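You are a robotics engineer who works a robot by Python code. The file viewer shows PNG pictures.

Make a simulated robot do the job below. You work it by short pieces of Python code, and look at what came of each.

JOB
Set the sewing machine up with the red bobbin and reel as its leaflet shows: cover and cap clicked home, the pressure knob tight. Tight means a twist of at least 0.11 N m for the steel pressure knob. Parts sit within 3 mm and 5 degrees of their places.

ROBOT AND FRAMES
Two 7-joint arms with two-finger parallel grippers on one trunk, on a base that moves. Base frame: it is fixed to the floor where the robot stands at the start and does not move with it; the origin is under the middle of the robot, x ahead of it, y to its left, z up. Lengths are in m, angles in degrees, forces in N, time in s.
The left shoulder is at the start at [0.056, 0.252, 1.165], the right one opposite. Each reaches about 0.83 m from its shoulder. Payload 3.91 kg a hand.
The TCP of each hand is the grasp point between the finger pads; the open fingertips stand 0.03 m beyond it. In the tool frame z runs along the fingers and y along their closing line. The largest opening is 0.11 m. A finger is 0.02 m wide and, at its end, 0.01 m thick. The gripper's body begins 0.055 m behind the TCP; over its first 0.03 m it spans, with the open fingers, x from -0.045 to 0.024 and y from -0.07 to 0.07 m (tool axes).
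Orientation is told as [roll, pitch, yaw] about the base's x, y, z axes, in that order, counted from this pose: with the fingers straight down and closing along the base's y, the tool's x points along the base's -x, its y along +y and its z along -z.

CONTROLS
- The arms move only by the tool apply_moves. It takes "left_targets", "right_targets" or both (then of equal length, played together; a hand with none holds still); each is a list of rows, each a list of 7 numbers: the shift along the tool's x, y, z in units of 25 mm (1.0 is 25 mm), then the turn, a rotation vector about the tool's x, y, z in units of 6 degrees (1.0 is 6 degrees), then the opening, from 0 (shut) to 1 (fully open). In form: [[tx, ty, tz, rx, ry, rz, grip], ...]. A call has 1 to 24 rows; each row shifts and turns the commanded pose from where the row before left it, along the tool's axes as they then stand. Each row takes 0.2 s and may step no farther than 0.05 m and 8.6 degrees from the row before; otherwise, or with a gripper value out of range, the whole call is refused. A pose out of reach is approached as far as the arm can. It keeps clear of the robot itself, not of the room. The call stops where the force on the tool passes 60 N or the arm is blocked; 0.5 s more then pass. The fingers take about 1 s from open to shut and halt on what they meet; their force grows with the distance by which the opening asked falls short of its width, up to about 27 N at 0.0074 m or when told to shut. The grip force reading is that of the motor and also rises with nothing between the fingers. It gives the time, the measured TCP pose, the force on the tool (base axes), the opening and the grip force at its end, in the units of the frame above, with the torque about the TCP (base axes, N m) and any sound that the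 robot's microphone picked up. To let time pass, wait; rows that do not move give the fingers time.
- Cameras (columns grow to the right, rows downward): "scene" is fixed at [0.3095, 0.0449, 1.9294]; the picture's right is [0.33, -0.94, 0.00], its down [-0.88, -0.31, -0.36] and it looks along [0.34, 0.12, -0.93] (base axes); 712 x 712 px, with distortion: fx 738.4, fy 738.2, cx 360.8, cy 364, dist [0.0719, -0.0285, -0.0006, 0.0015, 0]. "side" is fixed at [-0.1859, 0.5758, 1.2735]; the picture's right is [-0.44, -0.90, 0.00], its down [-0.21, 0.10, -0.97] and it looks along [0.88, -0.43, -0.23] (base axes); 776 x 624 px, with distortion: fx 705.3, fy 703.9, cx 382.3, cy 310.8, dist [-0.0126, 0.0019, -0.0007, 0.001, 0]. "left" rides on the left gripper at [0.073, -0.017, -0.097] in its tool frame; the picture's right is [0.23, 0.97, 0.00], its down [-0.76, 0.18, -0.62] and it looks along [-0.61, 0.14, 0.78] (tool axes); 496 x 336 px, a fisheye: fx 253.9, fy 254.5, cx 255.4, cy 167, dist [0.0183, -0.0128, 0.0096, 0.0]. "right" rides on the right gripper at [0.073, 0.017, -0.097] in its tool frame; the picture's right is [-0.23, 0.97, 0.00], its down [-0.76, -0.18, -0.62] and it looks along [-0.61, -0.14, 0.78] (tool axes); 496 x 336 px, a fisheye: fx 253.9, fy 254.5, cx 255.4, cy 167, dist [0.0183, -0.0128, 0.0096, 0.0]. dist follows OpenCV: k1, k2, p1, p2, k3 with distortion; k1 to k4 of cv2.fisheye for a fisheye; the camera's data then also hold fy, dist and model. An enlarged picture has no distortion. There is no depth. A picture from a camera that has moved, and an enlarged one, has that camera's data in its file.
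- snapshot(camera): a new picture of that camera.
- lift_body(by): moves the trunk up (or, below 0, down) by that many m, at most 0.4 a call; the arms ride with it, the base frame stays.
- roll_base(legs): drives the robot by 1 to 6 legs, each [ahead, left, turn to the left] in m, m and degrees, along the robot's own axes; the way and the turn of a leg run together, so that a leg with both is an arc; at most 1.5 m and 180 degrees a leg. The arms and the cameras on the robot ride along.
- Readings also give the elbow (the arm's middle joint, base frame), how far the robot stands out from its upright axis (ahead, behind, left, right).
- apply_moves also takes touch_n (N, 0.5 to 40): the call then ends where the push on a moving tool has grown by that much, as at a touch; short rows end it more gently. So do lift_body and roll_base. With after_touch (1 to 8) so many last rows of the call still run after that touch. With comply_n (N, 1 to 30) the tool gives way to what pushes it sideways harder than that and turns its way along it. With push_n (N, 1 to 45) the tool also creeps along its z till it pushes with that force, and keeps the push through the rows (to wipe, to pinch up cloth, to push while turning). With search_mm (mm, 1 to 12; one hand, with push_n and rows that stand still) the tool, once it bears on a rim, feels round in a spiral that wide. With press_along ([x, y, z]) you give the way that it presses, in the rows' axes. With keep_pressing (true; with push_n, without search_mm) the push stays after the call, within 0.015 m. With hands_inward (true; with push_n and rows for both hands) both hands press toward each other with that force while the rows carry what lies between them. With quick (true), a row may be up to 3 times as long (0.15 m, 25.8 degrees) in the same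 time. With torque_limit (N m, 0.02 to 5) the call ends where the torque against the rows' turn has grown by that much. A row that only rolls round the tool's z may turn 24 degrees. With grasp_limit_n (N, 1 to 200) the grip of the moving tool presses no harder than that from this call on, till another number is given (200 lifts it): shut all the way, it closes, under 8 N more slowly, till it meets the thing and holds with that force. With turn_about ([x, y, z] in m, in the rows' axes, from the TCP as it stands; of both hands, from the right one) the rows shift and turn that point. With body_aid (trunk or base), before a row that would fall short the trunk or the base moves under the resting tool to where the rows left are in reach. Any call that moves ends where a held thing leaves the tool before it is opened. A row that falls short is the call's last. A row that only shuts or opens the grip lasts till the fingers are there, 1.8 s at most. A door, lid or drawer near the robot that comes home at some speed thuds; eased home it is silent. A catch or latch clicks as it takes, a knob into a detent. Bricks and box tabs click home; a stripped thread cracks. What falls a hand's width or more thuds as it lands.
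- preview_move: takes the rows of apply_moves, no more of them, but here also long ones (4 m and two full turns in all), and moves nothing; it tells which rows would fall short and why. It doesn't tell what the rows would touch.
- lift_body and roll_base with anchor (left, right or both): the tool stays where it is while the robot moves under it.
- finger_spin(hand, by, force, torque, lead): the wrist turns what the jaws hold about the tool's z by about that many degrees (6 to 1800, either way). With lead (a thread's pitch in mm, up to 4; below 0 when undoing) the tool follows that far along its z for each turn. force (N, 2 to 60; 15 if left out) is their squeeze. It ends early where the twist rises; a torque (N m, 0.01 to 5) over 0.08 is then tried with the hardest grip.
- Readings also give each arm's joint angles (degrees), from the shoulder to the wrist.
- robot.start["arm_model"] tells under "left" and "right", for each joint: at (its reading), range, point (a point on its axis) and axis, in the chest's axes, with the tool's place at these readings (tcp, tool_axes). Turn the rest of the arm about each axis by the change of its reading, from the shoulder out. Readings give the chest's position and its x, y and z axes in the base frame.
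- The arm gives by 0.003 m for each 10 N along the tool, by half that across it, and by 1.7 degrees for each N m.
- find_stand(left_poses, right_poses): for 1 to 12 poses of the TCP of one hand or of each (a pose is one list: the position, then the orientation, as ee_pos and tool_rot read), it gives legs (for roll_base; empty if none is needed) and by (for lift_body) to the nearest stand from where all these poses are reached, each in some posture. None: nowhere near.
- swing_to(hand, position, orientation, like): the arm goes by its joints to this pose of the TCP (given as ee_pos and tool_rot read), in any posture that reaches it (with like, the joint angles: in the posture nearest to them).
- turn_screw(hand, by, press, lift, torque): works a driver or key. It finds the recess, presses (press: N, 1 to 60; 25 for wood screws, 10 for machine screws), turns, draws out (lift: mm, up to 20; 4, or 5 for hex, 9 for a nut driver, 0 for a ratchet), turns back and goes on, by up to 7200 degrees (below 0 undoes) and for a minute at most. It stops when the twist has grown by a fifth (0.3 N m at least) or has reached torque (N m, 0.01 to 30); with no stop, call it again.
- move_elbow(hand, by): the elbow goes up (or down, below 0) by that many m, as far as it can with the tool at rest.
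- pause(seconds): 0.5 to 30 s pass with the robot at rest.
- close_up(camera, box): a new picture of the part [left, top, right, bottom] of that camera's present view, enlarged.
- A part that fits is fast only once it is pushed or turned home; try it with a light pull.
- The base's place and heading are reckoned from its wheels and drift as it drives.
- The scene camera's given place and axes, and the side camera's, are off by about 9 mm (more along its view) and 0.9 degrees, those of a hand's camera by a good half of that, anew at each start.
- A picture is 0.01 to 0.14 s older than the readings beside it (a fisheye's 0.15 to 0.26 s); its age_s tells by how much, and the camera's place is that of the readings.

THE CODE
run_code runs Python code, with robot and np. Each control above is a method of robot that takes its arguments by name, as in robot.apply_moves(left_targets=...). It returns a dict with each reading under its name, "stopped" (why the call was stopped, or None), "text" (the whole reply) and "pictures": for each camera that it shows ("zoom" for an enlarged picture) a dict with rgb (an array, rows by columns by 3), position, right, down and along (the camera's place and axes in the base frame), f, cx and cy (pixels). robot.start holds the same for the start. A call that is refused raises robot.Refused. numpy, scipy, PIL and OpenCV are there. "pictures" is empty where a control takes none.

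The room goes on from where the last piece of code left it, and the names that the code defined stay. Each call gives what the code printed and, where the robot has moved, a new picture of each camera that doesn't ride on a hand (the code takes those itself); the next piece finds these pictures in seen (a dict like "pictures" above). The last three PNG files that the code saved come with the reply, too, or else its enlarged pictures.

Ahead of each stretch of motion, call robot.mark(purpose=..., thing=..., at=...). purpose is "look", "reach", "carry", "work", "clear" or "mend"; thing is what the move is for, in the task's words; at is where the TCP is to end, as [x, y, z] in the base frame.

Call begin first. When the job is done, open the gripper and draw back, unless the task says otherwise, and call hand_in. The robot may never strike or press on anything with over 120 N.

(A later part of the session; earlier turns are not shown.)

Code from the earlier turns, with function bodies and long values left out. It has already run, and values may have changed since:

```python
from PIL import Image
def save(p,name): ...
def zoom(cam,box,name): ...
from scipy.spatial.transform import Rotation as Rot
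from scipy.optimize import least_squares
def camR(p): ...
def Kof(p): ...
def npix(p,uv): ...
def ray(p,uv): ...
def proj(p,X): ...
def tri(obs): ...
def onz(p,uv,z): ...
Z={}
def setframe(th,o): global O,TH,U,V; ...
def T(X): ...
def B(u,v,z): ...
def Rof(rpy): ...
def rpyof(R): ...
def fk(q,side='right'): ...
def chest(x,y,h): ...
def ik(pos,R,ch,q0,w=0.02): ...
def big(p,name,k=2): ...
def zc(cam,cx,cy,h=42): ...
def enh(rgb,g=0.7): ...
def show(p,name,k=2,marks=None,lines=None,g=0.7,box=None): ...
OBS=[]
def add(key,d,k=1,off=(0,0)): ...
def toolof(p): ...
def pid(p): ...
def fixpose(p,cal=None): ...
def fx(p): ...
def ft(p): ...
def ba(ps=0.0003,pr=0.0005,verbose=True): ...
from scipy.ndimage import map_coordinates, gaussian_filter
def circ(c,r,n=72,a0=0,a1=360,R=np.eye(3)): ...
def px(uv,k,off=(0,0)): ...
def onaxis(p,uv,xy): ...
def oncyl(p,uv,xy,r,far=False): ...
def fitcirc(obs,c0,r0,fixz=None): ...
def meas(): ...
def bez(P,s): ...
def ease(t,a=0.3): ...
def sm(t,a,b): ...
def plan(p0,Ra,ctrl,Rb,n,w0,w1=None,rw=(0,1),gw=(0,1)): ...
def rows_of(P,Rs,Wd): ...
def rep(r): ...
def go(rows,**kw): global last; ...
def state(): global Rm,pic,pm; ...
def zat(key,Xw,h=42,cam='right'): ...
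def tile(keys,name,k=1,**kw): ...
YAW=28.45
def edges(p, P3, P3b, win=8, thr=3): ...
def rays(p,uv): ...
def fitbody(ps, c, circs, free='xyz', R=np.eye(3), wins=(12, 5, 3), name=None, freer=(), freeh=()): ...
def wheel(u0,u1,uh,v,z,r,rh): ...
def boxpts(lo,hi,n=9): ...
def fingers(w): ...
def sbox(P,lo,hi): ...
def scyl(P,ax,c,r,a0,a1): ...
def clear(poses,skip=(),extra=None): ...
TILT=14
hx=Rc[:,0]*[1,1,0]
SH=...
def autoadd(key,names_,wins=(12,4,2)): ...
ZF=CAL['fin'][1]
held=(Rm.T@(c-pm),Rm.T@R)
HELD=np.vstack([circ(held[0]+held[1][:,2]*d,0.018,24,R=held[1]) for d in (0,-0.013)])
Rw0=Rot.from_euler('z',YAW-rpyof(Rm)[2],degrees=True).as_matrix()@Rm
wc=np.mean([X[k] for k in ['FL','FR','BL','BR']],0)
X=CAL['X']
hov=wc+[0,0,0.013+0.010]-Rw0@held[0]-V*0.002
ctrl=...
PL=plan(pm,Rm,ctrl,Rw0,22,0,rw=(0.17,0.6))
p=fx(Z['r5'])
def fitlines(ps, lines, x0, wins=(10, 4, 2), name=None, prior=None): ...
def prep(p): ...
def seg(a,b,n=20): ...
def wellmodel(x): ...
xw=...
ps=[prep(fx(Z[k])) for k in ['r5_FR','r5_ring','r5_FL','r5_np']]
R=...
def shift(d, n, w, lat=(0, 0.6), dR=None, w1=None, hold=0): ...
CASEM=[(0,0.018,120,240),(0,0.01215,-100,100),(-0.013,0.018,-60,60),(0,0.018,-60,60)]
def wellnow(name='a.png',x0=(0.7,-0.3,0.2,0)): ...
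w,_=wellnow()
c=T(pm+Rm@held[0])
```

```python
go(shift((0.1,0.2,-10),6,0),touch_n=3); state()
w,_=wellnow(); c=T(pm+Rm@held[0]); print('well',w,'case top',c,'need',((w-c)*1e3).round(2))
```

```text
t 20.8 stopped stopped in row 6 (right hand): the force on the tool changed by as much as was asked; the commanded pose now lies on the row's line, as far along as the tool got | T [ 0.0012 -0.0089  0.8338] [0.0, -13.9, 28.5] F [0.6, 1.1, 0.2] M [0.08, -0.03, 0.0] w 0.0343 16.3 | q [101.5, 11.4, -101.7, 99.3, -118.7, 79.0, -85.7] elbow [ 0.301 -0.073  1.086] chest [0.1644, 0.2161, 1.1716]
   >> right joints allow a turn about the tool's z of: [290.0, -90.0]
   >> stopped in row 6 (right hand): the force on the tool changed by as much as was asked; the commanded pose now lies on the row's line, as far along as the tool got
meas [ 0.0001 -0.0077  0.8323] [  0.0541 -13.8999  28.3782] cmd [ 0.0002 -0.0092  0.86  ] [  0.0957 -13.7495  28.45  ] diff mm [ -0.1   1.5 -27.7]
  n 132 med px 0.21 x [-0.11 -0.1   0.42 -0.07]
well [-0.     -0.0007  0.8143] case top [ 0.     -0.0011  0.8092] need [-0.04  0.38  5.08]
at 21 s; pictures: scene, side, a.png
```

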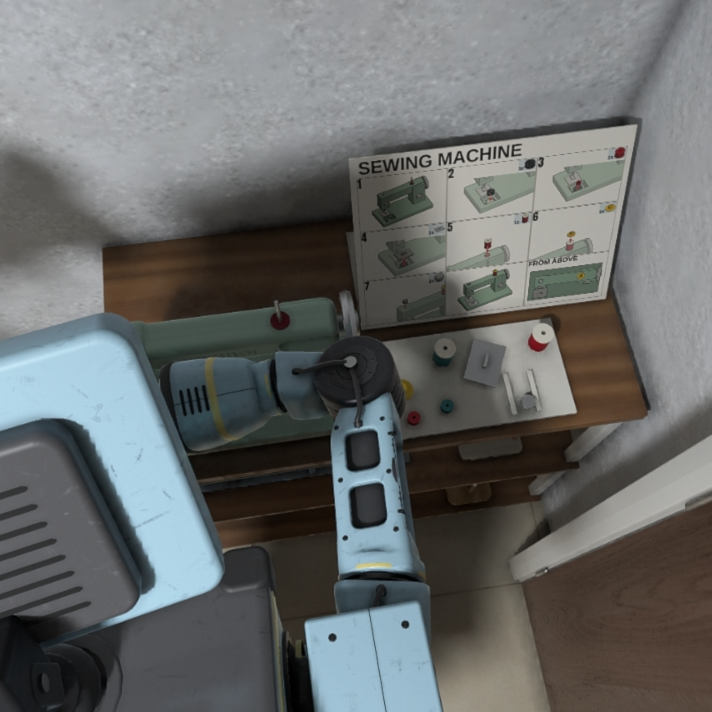

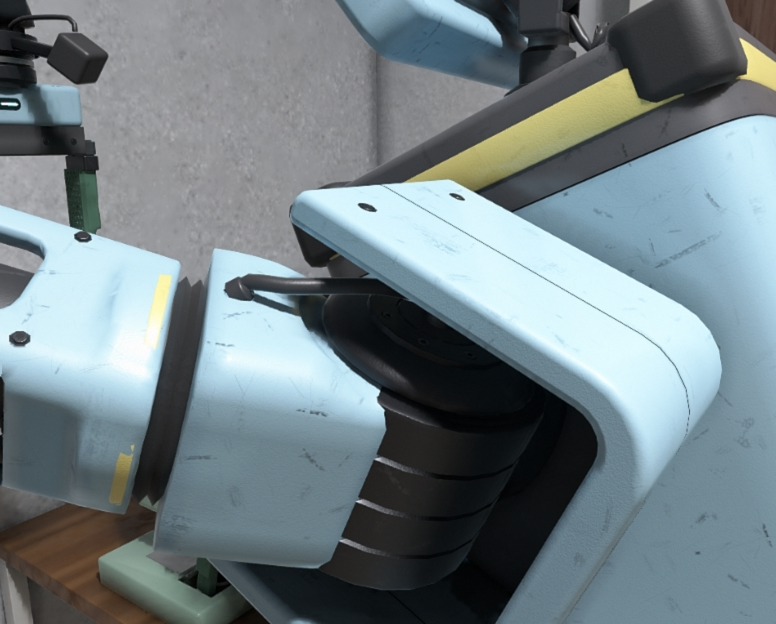

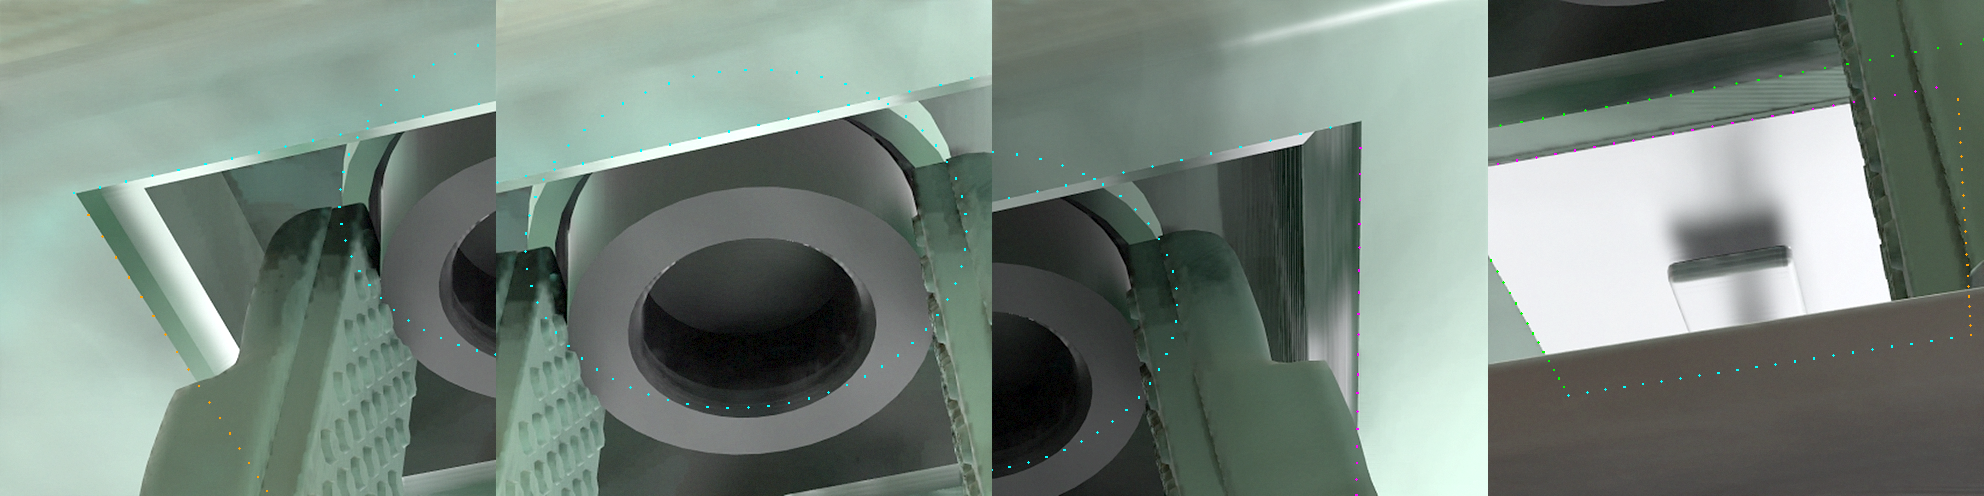

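```python
go(shift((0,0.3,-3.2),4,0,hold=2)); state()
w,_=wellnow(); Z['h']=zc('right',255,135,42); c,R,q=fitbody(fx(Z['h']),pm+Rm@held[0],[CASEM[i] for i in (0,1,3)],free='xyzab',wins=(8,4,2),name='b.png'); print('in tool',Rm.T@(c-pm),R[:,2]); c=T(c); print('well',w,'case top',c,'need',((w-c)*1e3).round(2))
```

```text
t 22.0 stopped None | T [ 0.001  -0.0071  0.8315] [0.0, -13.9, 28.5] F [0.0, -1.2, 5.0] M [-0.06, 0.0, -0.01] w 0.0343 16.2 | q [101.3, 11.4, -101.8, 99.1, -119.0, 78.8, -85.7] elbow [ 0.303 -0.075  1.083] chest [0.1641, 0.2169, 1.1735]
   >> right joints allow a turn about the tool's z of: [290.0, -90.0]
meas [ 0.0008 -0.0093  0.8299] [  0.0515 -13.911   28.3334] cmd [ 0.0002 -0.0092  0.86  ] [  0.0957 -13.7495  28.45  ] diff mm [  0.6  -0.1 -30.1]
  n 116 med px 0.21 x [ 0.03  0.1  -1.13 -0.1 ]
  fit n 95 med mm 0.002 circs [(0.0, 18.0), (0.0, 12.15), (0.0, 18.0)]
in tool [-0.0007  0.0001  0.0234] [-0.0023  0.0077  1.    ]
well [ 0.0001 -0.0005  0.8128] case top [ 0.0007 -0.0031  0.8074] need [-0.57  2.56  5.41]
at 22 s; pictures: scene, side, a.png, b.png
```

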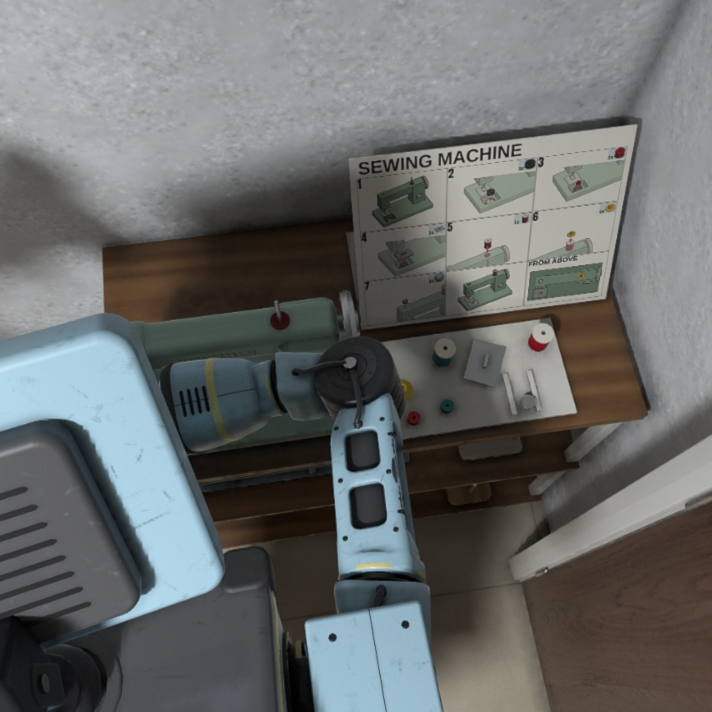

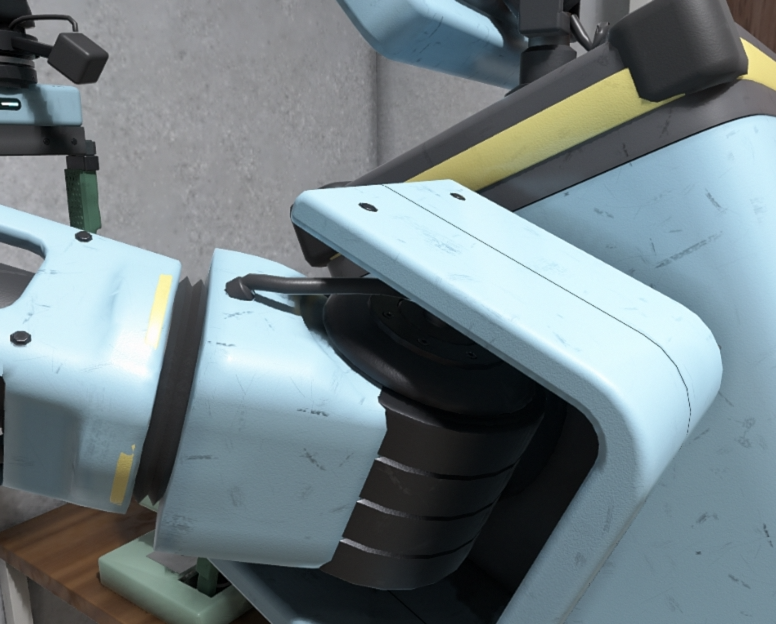

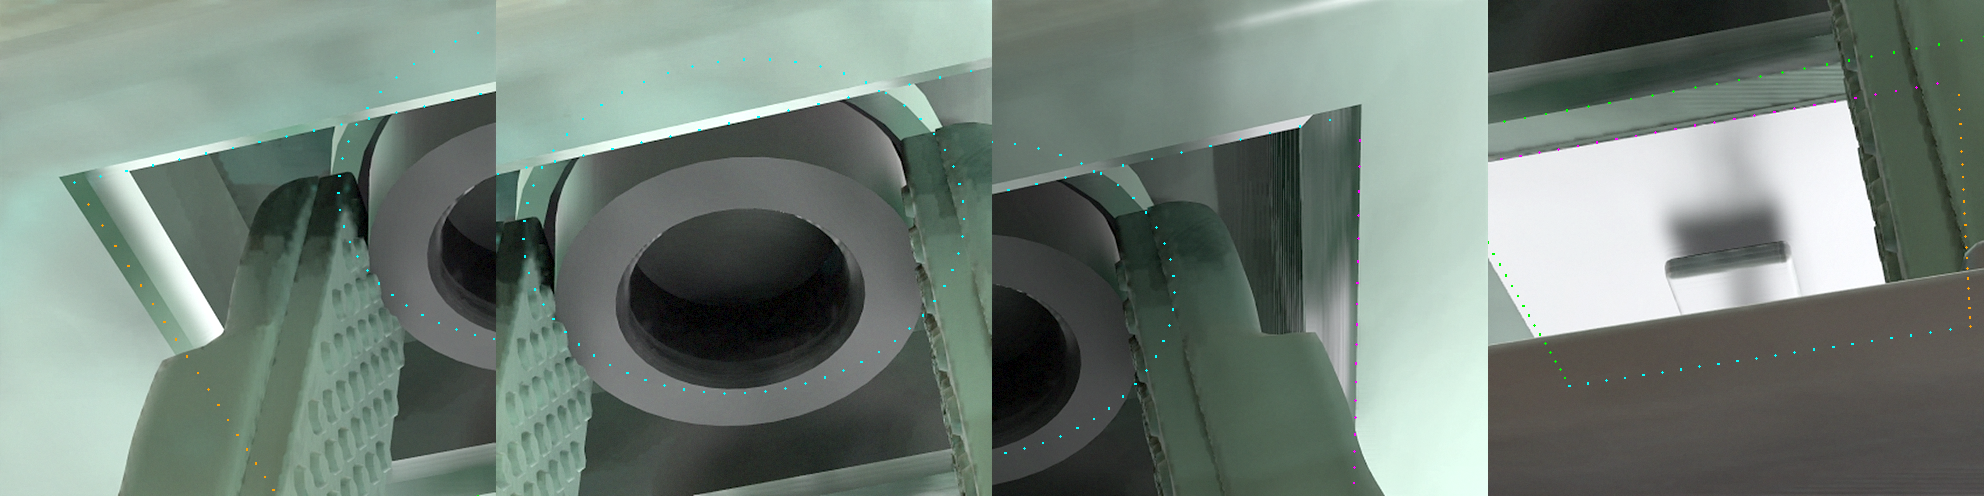

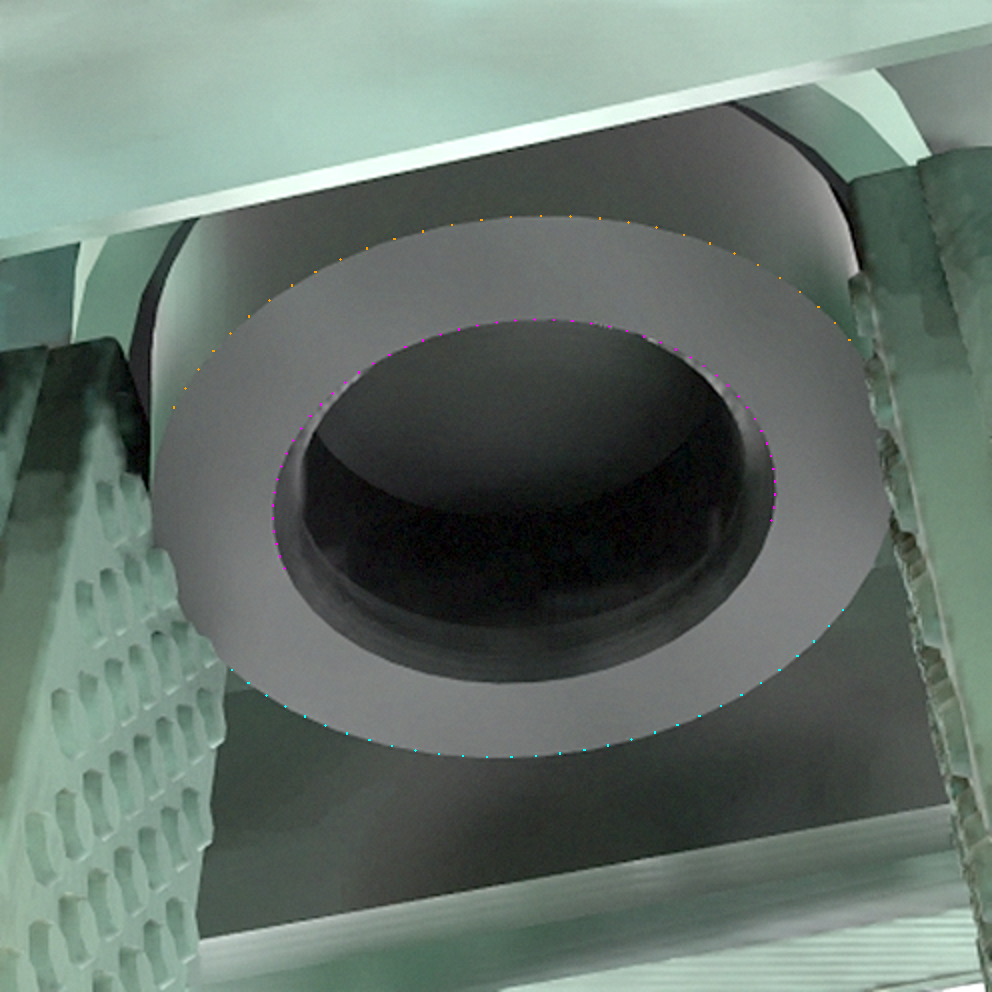

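```python
def coarse(ps,lines,x0,rng=3.0,step=0.5):
    G=[]
    for p in ps:
        im=p['_im']; gm=np.sqrt(sum(np.gradient(im[c],axis=a)**2 for c in range(3) for a in (0,1))); G.append(gaussian_filter(np.minimum(gm,6),1.5))
    P=np.vstack(lines(np.array(x0,float))); best=(-1,None); gr=np.arange(-rng,rng+.01,step)
    D=np.array(np.meshgrid(gr,gr,gr)).reshape(3,-1).T; sc=np.zeros(len(D)); Q=(P[None]+((D*1e-3)@np.array([U,V,[0,0,1]]))[:,None]).reshape(-1,3)
    for p,gm in zip(ps,G):
        uv=proj(p,Q); sc+=map_coordinates(gm,[uv[:,1],uv[:,0]],order=1).reshape(len(D),-1).sum(1)
    x=np.array(x0,float); x[:3]+=D[sc.argmax()]; return x
def wellnow(name='a.png',x0=(0.3,-0.3,0.2,-0.07),use=None):
    zat('w_FL',X['FL']+U*0.012+V*0.012); zat('w_FR',X['FR']-U*0.012+V*0.012); zat('w_np',B(0,0.06,wc[2])); zat('w_ring',wc-[0,0,0.012])
    ps=[prep(fx(Z[k])) for k in ['w_FR','w_ring','w_FL','w_np']]; m=lambda x:[L for i,L in enumerate(wellmodel(np.r_[x,xw[4:]])) if use is None or i in use]
    x=fitlines(ps,m,coarse(ps,m,x0),wins=(6,3,2),name=name); return T(wc)+x[:3]*1e-3,x[3]
w,_=wellnow(); c=T(pm+Rm@held[0]); print('well',w,'case top',c,'need',((w-c)*1e3).round(2))
```

```text
n 120 med px 0.16 x [ 1.04  0.08 -1.11 -0.09]
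well [ 0.0011 -0.0005  0.8128] case top [ 0.0007 -0.0027  0.8069] need [0.4  2.14 5.93]
at 22 s; pictures: a.png
```

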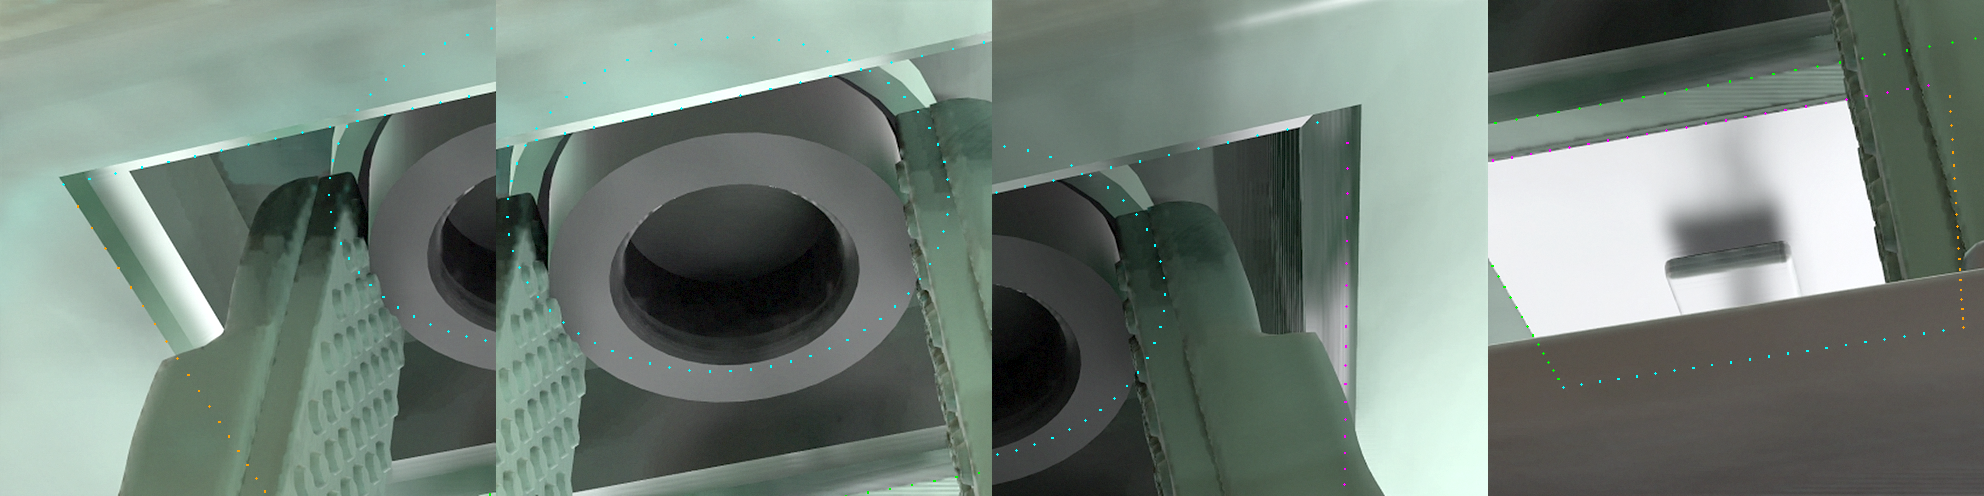

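```python
def wellcorners(fr,fl,name='a.png',use=None):
    ps=[prep(fx(Z[k])) for k in ['w_FR','w_ring','w_FL','w_np']]; m=lambda x:[L for i,L in enumerate(wellmodel(np.r_[x,xw[4:]])) if use is None or i in use]
    f=lambda x:np.r_[proj(ps[0],wc+(U*(x[0]+xw[4])+V*(x[1]-xw[5])+[0,0,x[2]])*1e-3)[0]-fr,proj(ps[2],wc+(U*(x[0]-xw[4])+V*(x[1]-xw[5])+[0,0,x[2]])*1e-3)[0]-fl]
    s=least_squares(f,[0,0,0.]); print(s.x,s.fun)
    x=fitlines(ps,m,np.r_[s.x,-0.07],wins=(3,2),name=name); return T(wc)+x[:3]*1e-3,x[3]
w,_=wellcorners((59,177),(369,104)); print('well',w,'case top',c,'need',((w-c)*1e3).round(2))
```

```text
[ 0.2737 -1.7618  0.1356] [ 0.1518  0.6894 -0.1413 -0.6419]
  n 126 med px 0.22 x [ 0.35 -1.88  0.23 -0.11]
well [ 0.0004 -0.0025  0.8141] case top [ 0.0007 -0.0027  0.8069] need [-0.29  0.17  7.26]
at 22 s; pictures: a.png
```

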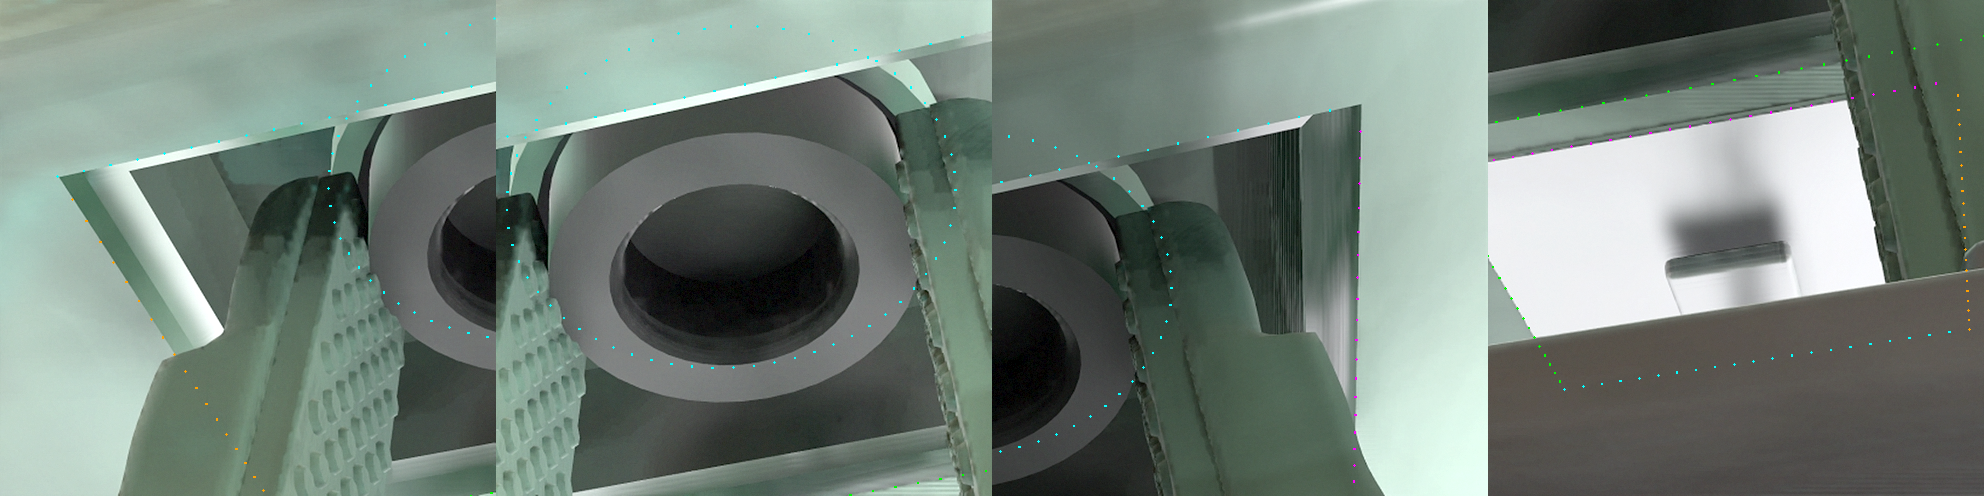

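```python
EST=(pm-(U*0.35-V*1.88+[0,0,0.23])*1e-3-[0,0,0.001],Rof([0.05,-13.85,28.42]))
robot.mark(purpose='clear',thing='bobbin case',at=[float(v) for v in EST[0]+[0,0,0.045]])
go([[0,0,0,0,0,0,0.0415/0.11]]); state()
Z['h']=zc('right',255,135,60); show(Z['h'],'a.png')
sc=dict(robot.snapshot(camera='scene')['pictures']['scene'],cam='scene',old=True)
print([T(onz(fx(sc),uv,0)).round(3) for uv in [(510,560),(518,582),(548,700)]])
zat('sc',X['redbob'],h=60,cam='scene'); show(Z['sc'],'b.png',k=1,marks=proj(fx(Z['sc']),[X[k] for k in ['redbob','tealbob','cap','tealreel']]))
```

```text
t 23.0 stopped None | T [ 0.001  -0.0071  0.8315] [0.0, -13.9, 28.5] F [0.1, 0.0, 0.4] M [0.0, 0.0, -0.01] w 0.0414 0.1 | q [101.3, 11.4, -101.8, 99.1, -118.9, 78.8, -85.7] elbow [ 0.303 -0.075  1.083] chest [0.1644, 0.2172, 1.1735]
   >> right joints allow a turn about the tool's z of: [290.0, -90.0]
meas [ 0.0008 -0.0094  0.8299] [  0.0647 -13.8621  28.3459] cmd [ 0.0002 -0.0092  0.86  ] [  0.0957 -13.7495  28.45  ] diff mm [  0.6  -0.2 -30. ]
[array([ 0.674, -0.203,  0.   ]), array([ 0.682, -0.257,  0.   ]), array([ 0.688, -0.524,  0.   ])]
at 23 s; pictures: scene, side, a.png, b.png
```

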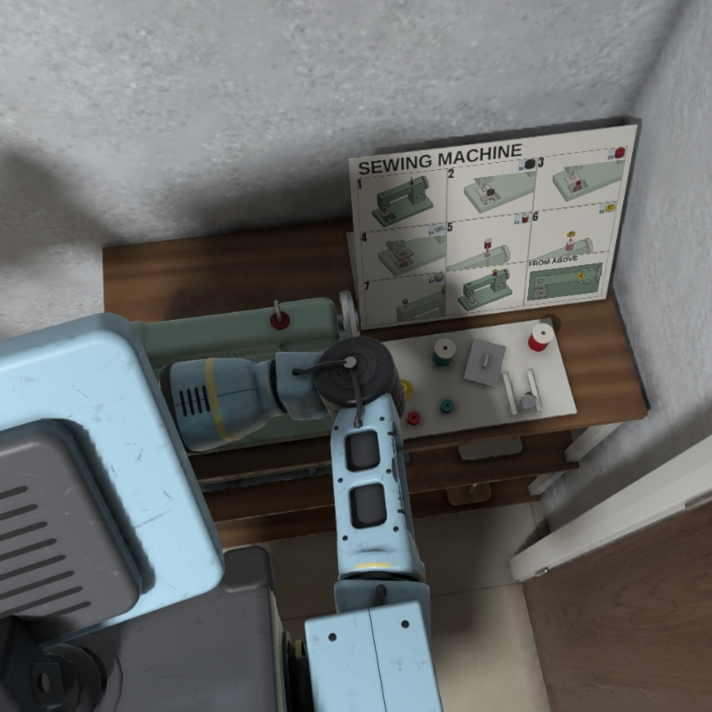

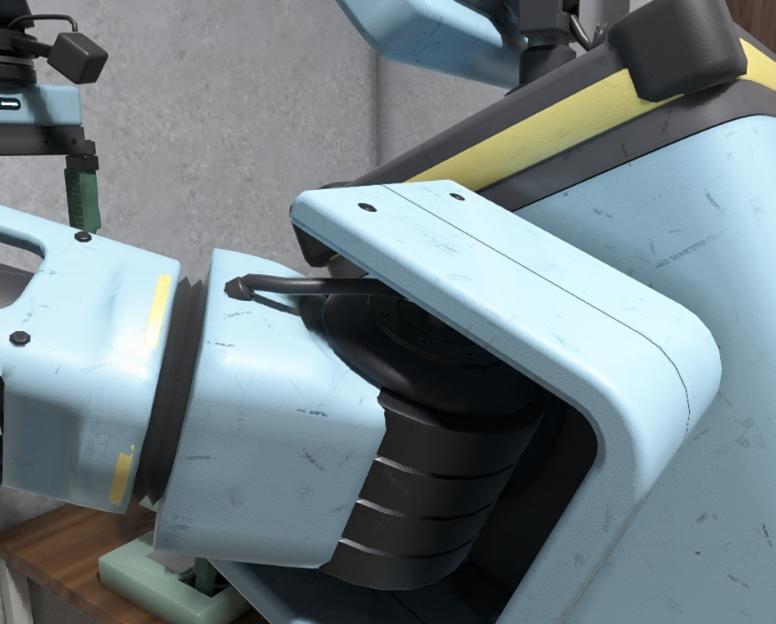

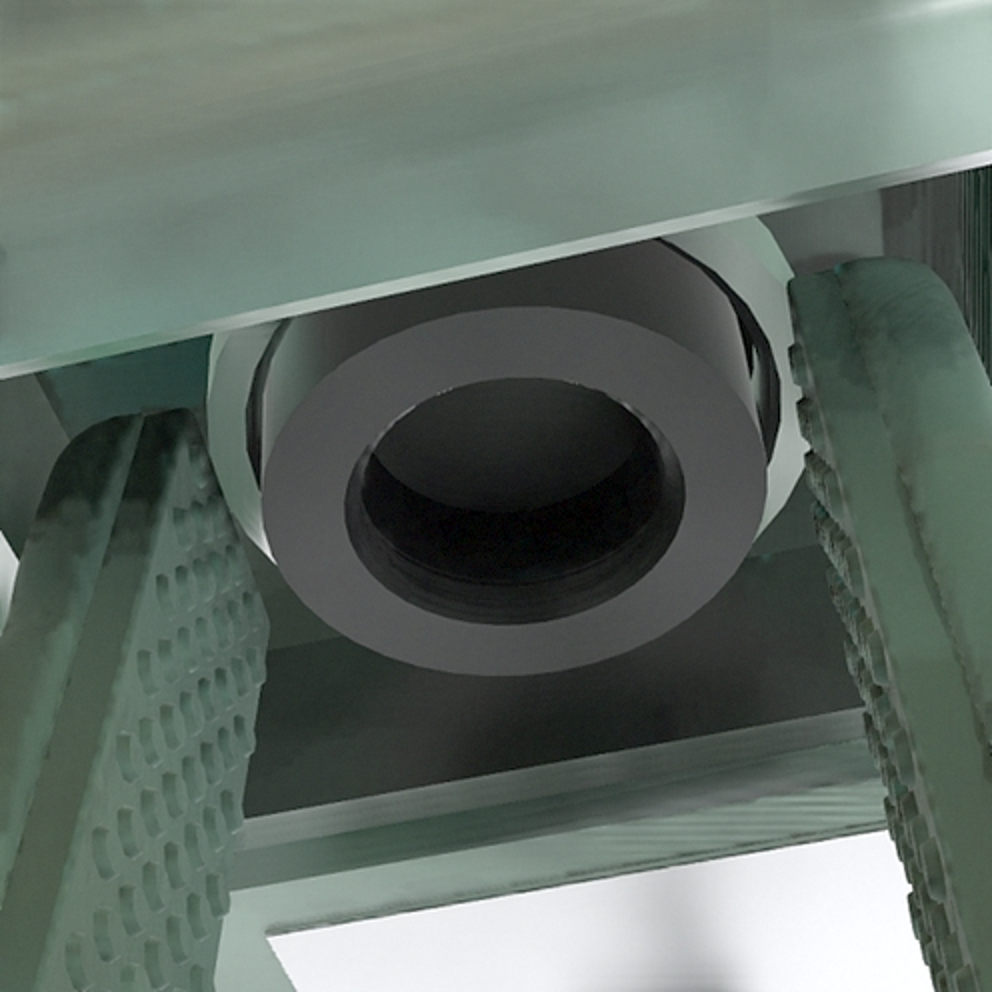

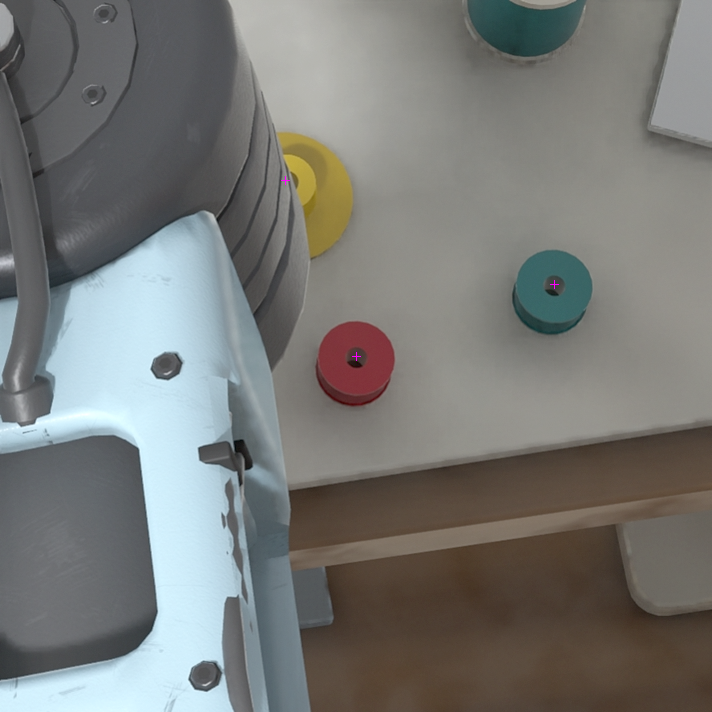

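```python
c,R,q=fitbody(fx(Z['h']),pm+Rm@held[0]-[0,0,0.0015],[(0,0.018,0,360),(0,0.01215,-100,100)],free='xyzab',wins=(12,4,2)); print('case top vs well',((T(c)-w)*1e3).round(2),R[:,2])
Rb=Rof([0,-TILT,YAW]); g=X['redbob']+[0,0,-0.004]-Rb@[0.002,0,ZF]; pre=g+[0,0,0.028]
p0=EST[0]
ctrl=[p0+[0,0,0.05],p0+[0,0,0.06]-V*0.003,B(0.0,-0.07,0.89),B(0.2,-0.05,0.885),B(0.40,-0.045,0.895),pre+[0,0,0.03],pre]
PP=plan(p0,EST[1],ctrl,Rb,80,0.0415,0.034,gw=(0,0.5)); print(clear(list(zip(*PP)))); print(T(PP[0][:28:3]))
PL=plan(p0,EST[1],ctrl,Rb,19,0.0415,0.034,gw=(0.2,0.6)); rows=rows_of(*PL)
robot.mark(purpose='reach',thing='red bobbin',at=[float(v) for v in g])
go(rows+[[0]*6+[rows[-1][6]]]); CMD=(PL[0][-1],PL[1][-1]); state()
zat('h',X['redbob']); show(pic,'a.png',marks=proj(fx(pic),[X[k] for k in ['cap','tealreel','redreel','c1','c2','c3','c4','knob','tealbob','redbob']]))
BOBM=[(0,0.01025,0,360),(0,0.00293,0,360)]
c,R,q=fitbody(fx(Z['h']),X['redbob'],BOBM,free='xy',freer=(0,1),wins=(20,6,2),name='b.png'); print(T(c),T(X['redbob']))
```

```text
fit n 125 med mm 0.011 circs [(0.0, 18.0), (0.0, 12.15)]
case top vs well [ 0.25 -0.48 -7.83] [0.0007 0.0001 1.    ]
[('bulge', 'dial', 7.8), ('bulge', 'head', 18.0), ('bulge', 'arm', 23.5), ('wrist', 'dial', 30.4), ('hous', 'dial', 31.7)]
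[[ 0.0004 -0.0074  0.8287]
 [ 0.0004 -0.0074  0.8302]
 [ 0.0004 -0.0075  0.8348]
 [ 0.0005 -0.0077  0.8424]
 [ 0.0008 -0.0088  0.8531]
 [ 0.0032 -0.0126  0.8659]
 [ 0.0136 -0.0204  0.8762]
 [ 0.0312 -0.0278  0.8813]
 [ 0.0532 -0.0337  0.8841]
 [ 0.0771 -0.0381  0.8857]]
t 27.2 stopped None | T [ 0.3943 -0.0388  0.853 ] [0.2, -14.1, 28.5] F [0.2, 0.6, -0.5] M [-0.01, -0.04, 0.03] w 0.0343 0.2 | q [104.5, 78.7, -104.2, 122.4, -116.2, 62.0, -128.2] elbow [ 0.586 -0.301  1.144] chest [0.1644, 0.2172, 1.1733]
   >> right joints allow a turn about the tool's z of: [300.0, -40.0]
meas [ 0.3949 -0.0388  0.8511] [  0.2172 -14.0472  28.4745] cmd [ 0.3943 -0.0405  0.852 ] [ -0.   -14.    28.45] diff mm [ 0.6  1.7 -0.9]
  fit n 177 med mm 0.015 circs [(0.0, np.float64(10.18)), (0.0, np.float64(2.91))]
[ 0.3952 -0.0371  0.7984] [ 0.3943 -0.0352  0.7984]
at 27 s; pictures: scene, side, a.png, b.png
```

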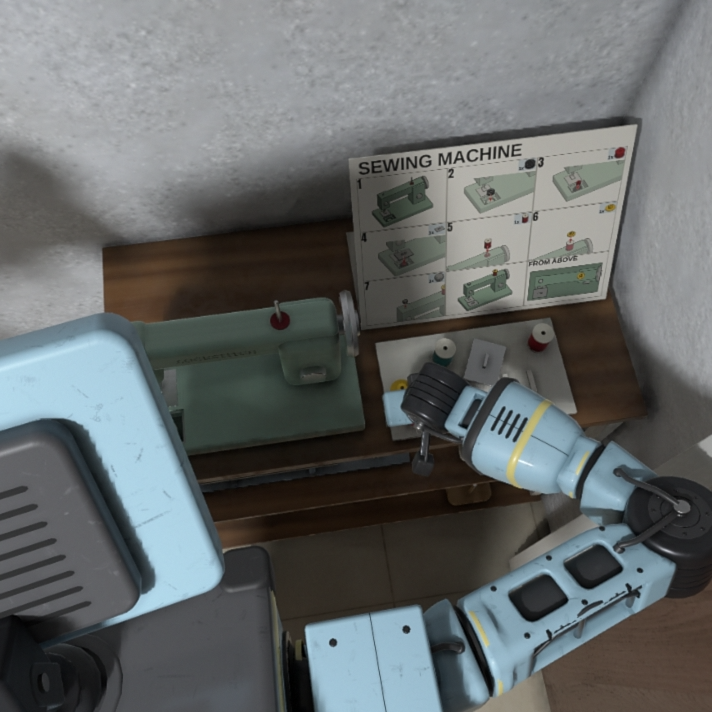

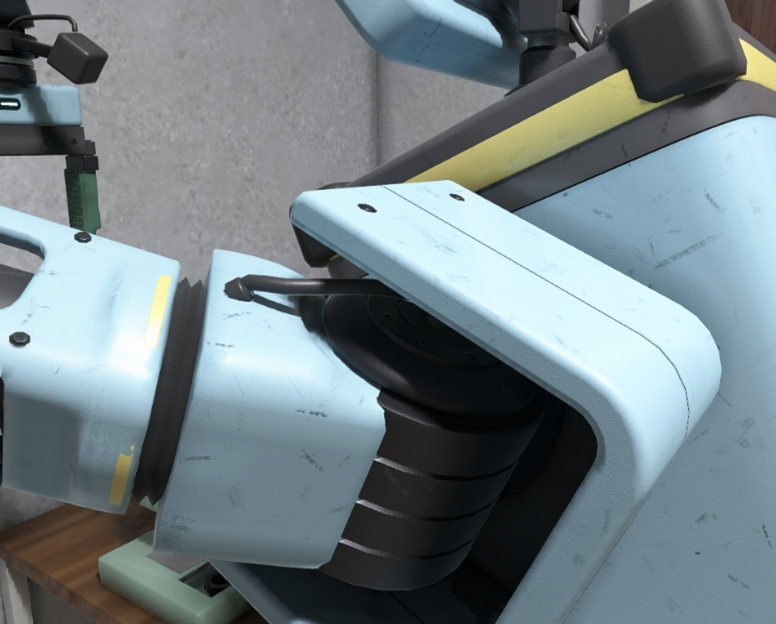

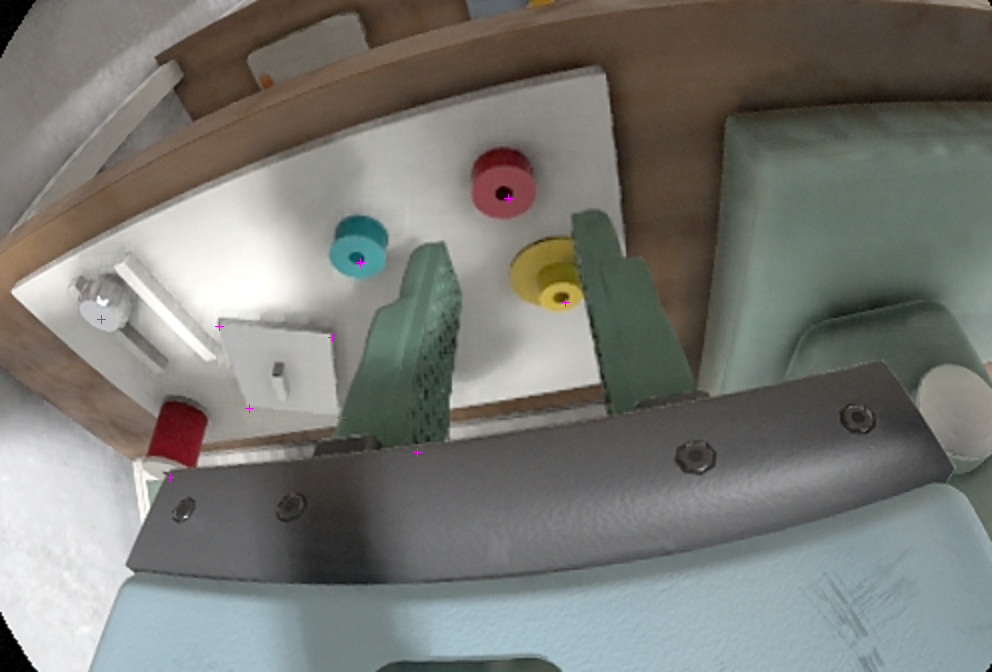

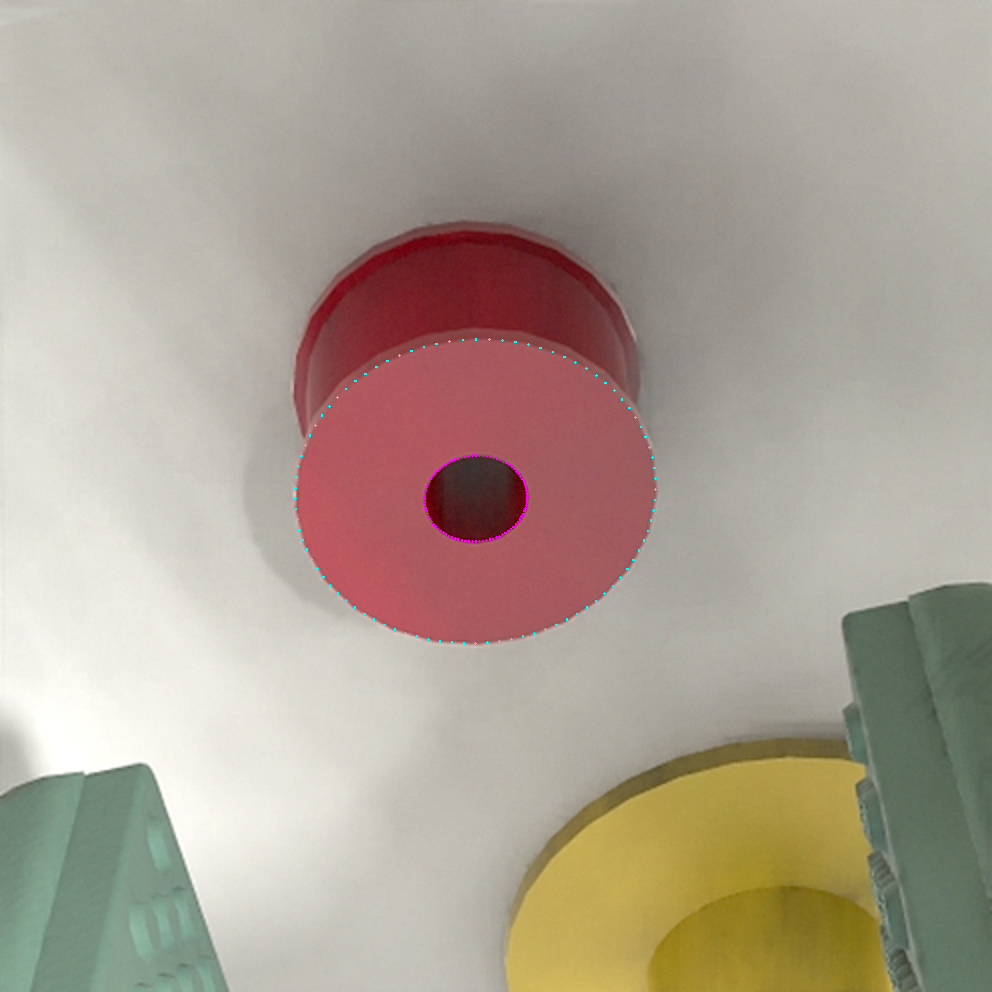

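```python
SH['redbob']=SH['tealbob']=[(0,0.01022,0,360),(0,0.00293,0,360)]; SH['cap']=[(0,0.008,0,360),(0,0.00335,0,360)]
NV=[5]
def locate(ns,wins=(20,6,2)):
    NV[0]+=1; ob=[]
    for n in ns:
        k='v%d_%s'%(NV[0],n); zat(k,X[n]); autoadd(k,[n],wins); ob.append((fx(Z[k]),X[n],OBS[-1][2]))
    s=least_squares(lambda d:np.r_[np.concatenate([proj(p,x+d*1e-3)[0]-uv for p,x,uv in ob]),d*0.5],np.zeros(3)); d=s.x*1e-3
    print('world seems shifted by',(np.array([d@U,d@V,d[2]])*1e3).round(2),'res',s.fun[:-3].round(1)); return d
d=locate(['redbob','tealbob','cap'])
c,R,q=fitbody(fx(Z['h']),c,SH['redbob'],free='xyz',wins=(3,2)); print(T(c),T(X['redbob']+d))
cb=(c+X['redbob']+d)/2
g=cb+[0,0,-0.004]-Rm@[0.002,0,ZF]; dd=(T(g)-T(pm))*1e3; print(dd)
if abs(dd[2]+28)<3 and np.abs(dd[:2]).max()<5:
    go(shift(dd,5,0.034/0.11,hold=1)); state()
    Z['h']=zc('right',255,135,42); c,R,q=fitbody(fx(Z['h']),cb,SH['redbob'],free='xy',wins=(25,8)); c,R,q=fitbody(fx(Z['h']),c,SH['redbob'],free='xyz',wins=(6,2),name='a.png'); print(T(c),'in tool',Rm.T@(c-pm))
```

```text
v6_redbob redbob [237.7 249.3] [-1.3 -1.7  0. ] [10.18, 2.91]   fit n 177 med mm 0.012 c
v6_tealbob tealbob [258.6 251.2] [-1.6 -1.2  0. ] [10.18, 2.91]   fit n 176 med mm 0.005 c
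v6_cap cap [232.5 240.3] [-1.9 -2.2  0. ] [7.89, 3.29]   fit n 171 med mm 0.008 c
world seems shifted by [ 1.08 -0.84 -1.55] res [-0.3 -0.   0.2 -0.7  0.2  0.8]
  fit n 179 med mm 0.003 circs [(0.0, 10.22), (0.0, 2.93)]
[ 0.3952 -0.0367  0.7979] [ 0.3954 -0.036   0.7969]
[  0.5413  -2.9417 -28.1333]
t 28.7 stopped None | T [ 0.3958 -0.0428  0.8276] [-0.4, -14.4, 28.5] F [-1.9, -0.8, 7.5] M [-0.35, -0.21, -0.06] w 0.11 0.1 | q [103.9, 77.2, -108.6, 121.2, -120.5, 58.6, -125.3] elbow [ 0.586 -0.293  1.138] chest [0.1638, 0.2173, 1.1737]
   >> right joints allow a turn about the tool's z of: [300.0, -50.0]
meas [ 0.3941 -0.0436  0.8261] [ -0.4059 -14.336   28.4798] cmd [ 0.3943 -0.0405  0.852 ] [ -0.   -14.    28.45] diff mm [ -0.2  -3.1 -25.9]
  fit n 170 med mm 0.047 circs [(0.0, 10.22), (0.0, 2.93)]
  fit n 178 med mm 0.022 circs [(0.0, 10.22), (0.0, 2.93)]
[ 0.3942 -0.0366  0.7986] in tool [0.     0.     0.0284]
at 29 s; pictures: scene, side, a.png
```

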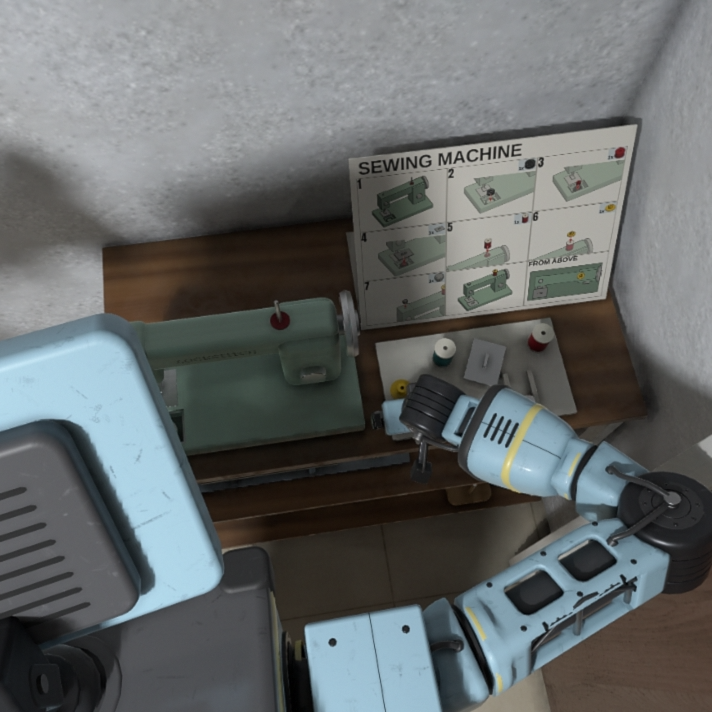

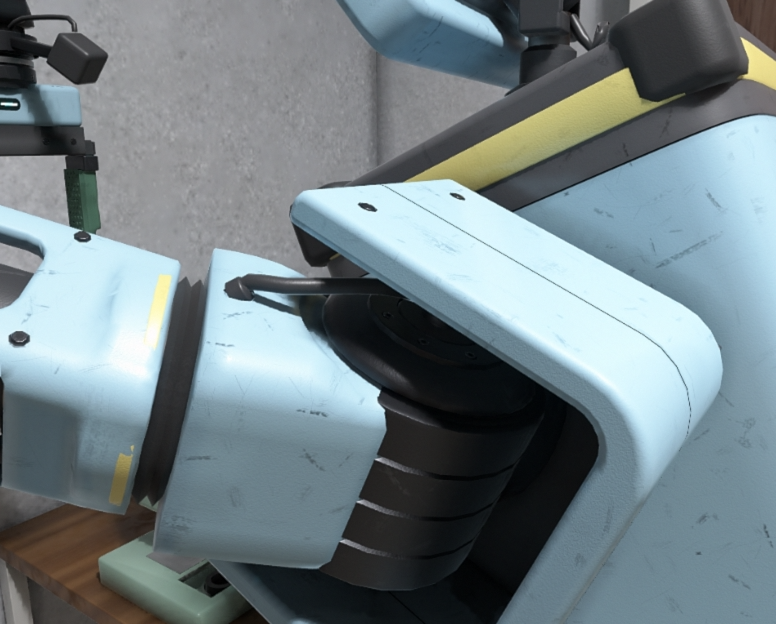

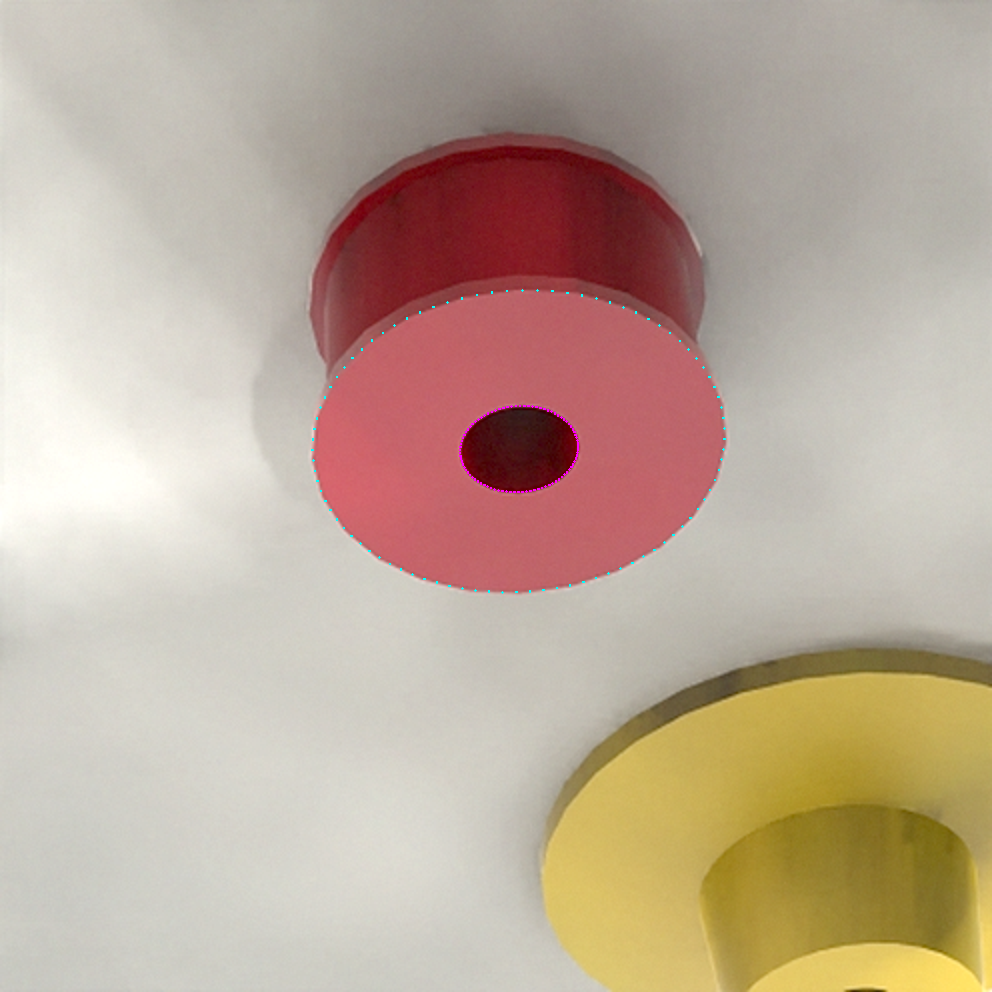

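```python
show(pic,'a.png',marks=proj(fx(pic),[X[k] for k in ['cap','tealreel','c3','c4','knob','tealbob','redbob']]))
zat('h2',X['tealbob']); show(Z['h2'],'b.png',lines=[proj(fx(Z['h2']),circ(X['tealbob']+[0,0,dz],0.0102)) for dz in (0,-0.0115)])
```

```text
at 29 s; pictures: a.png, b.png
```

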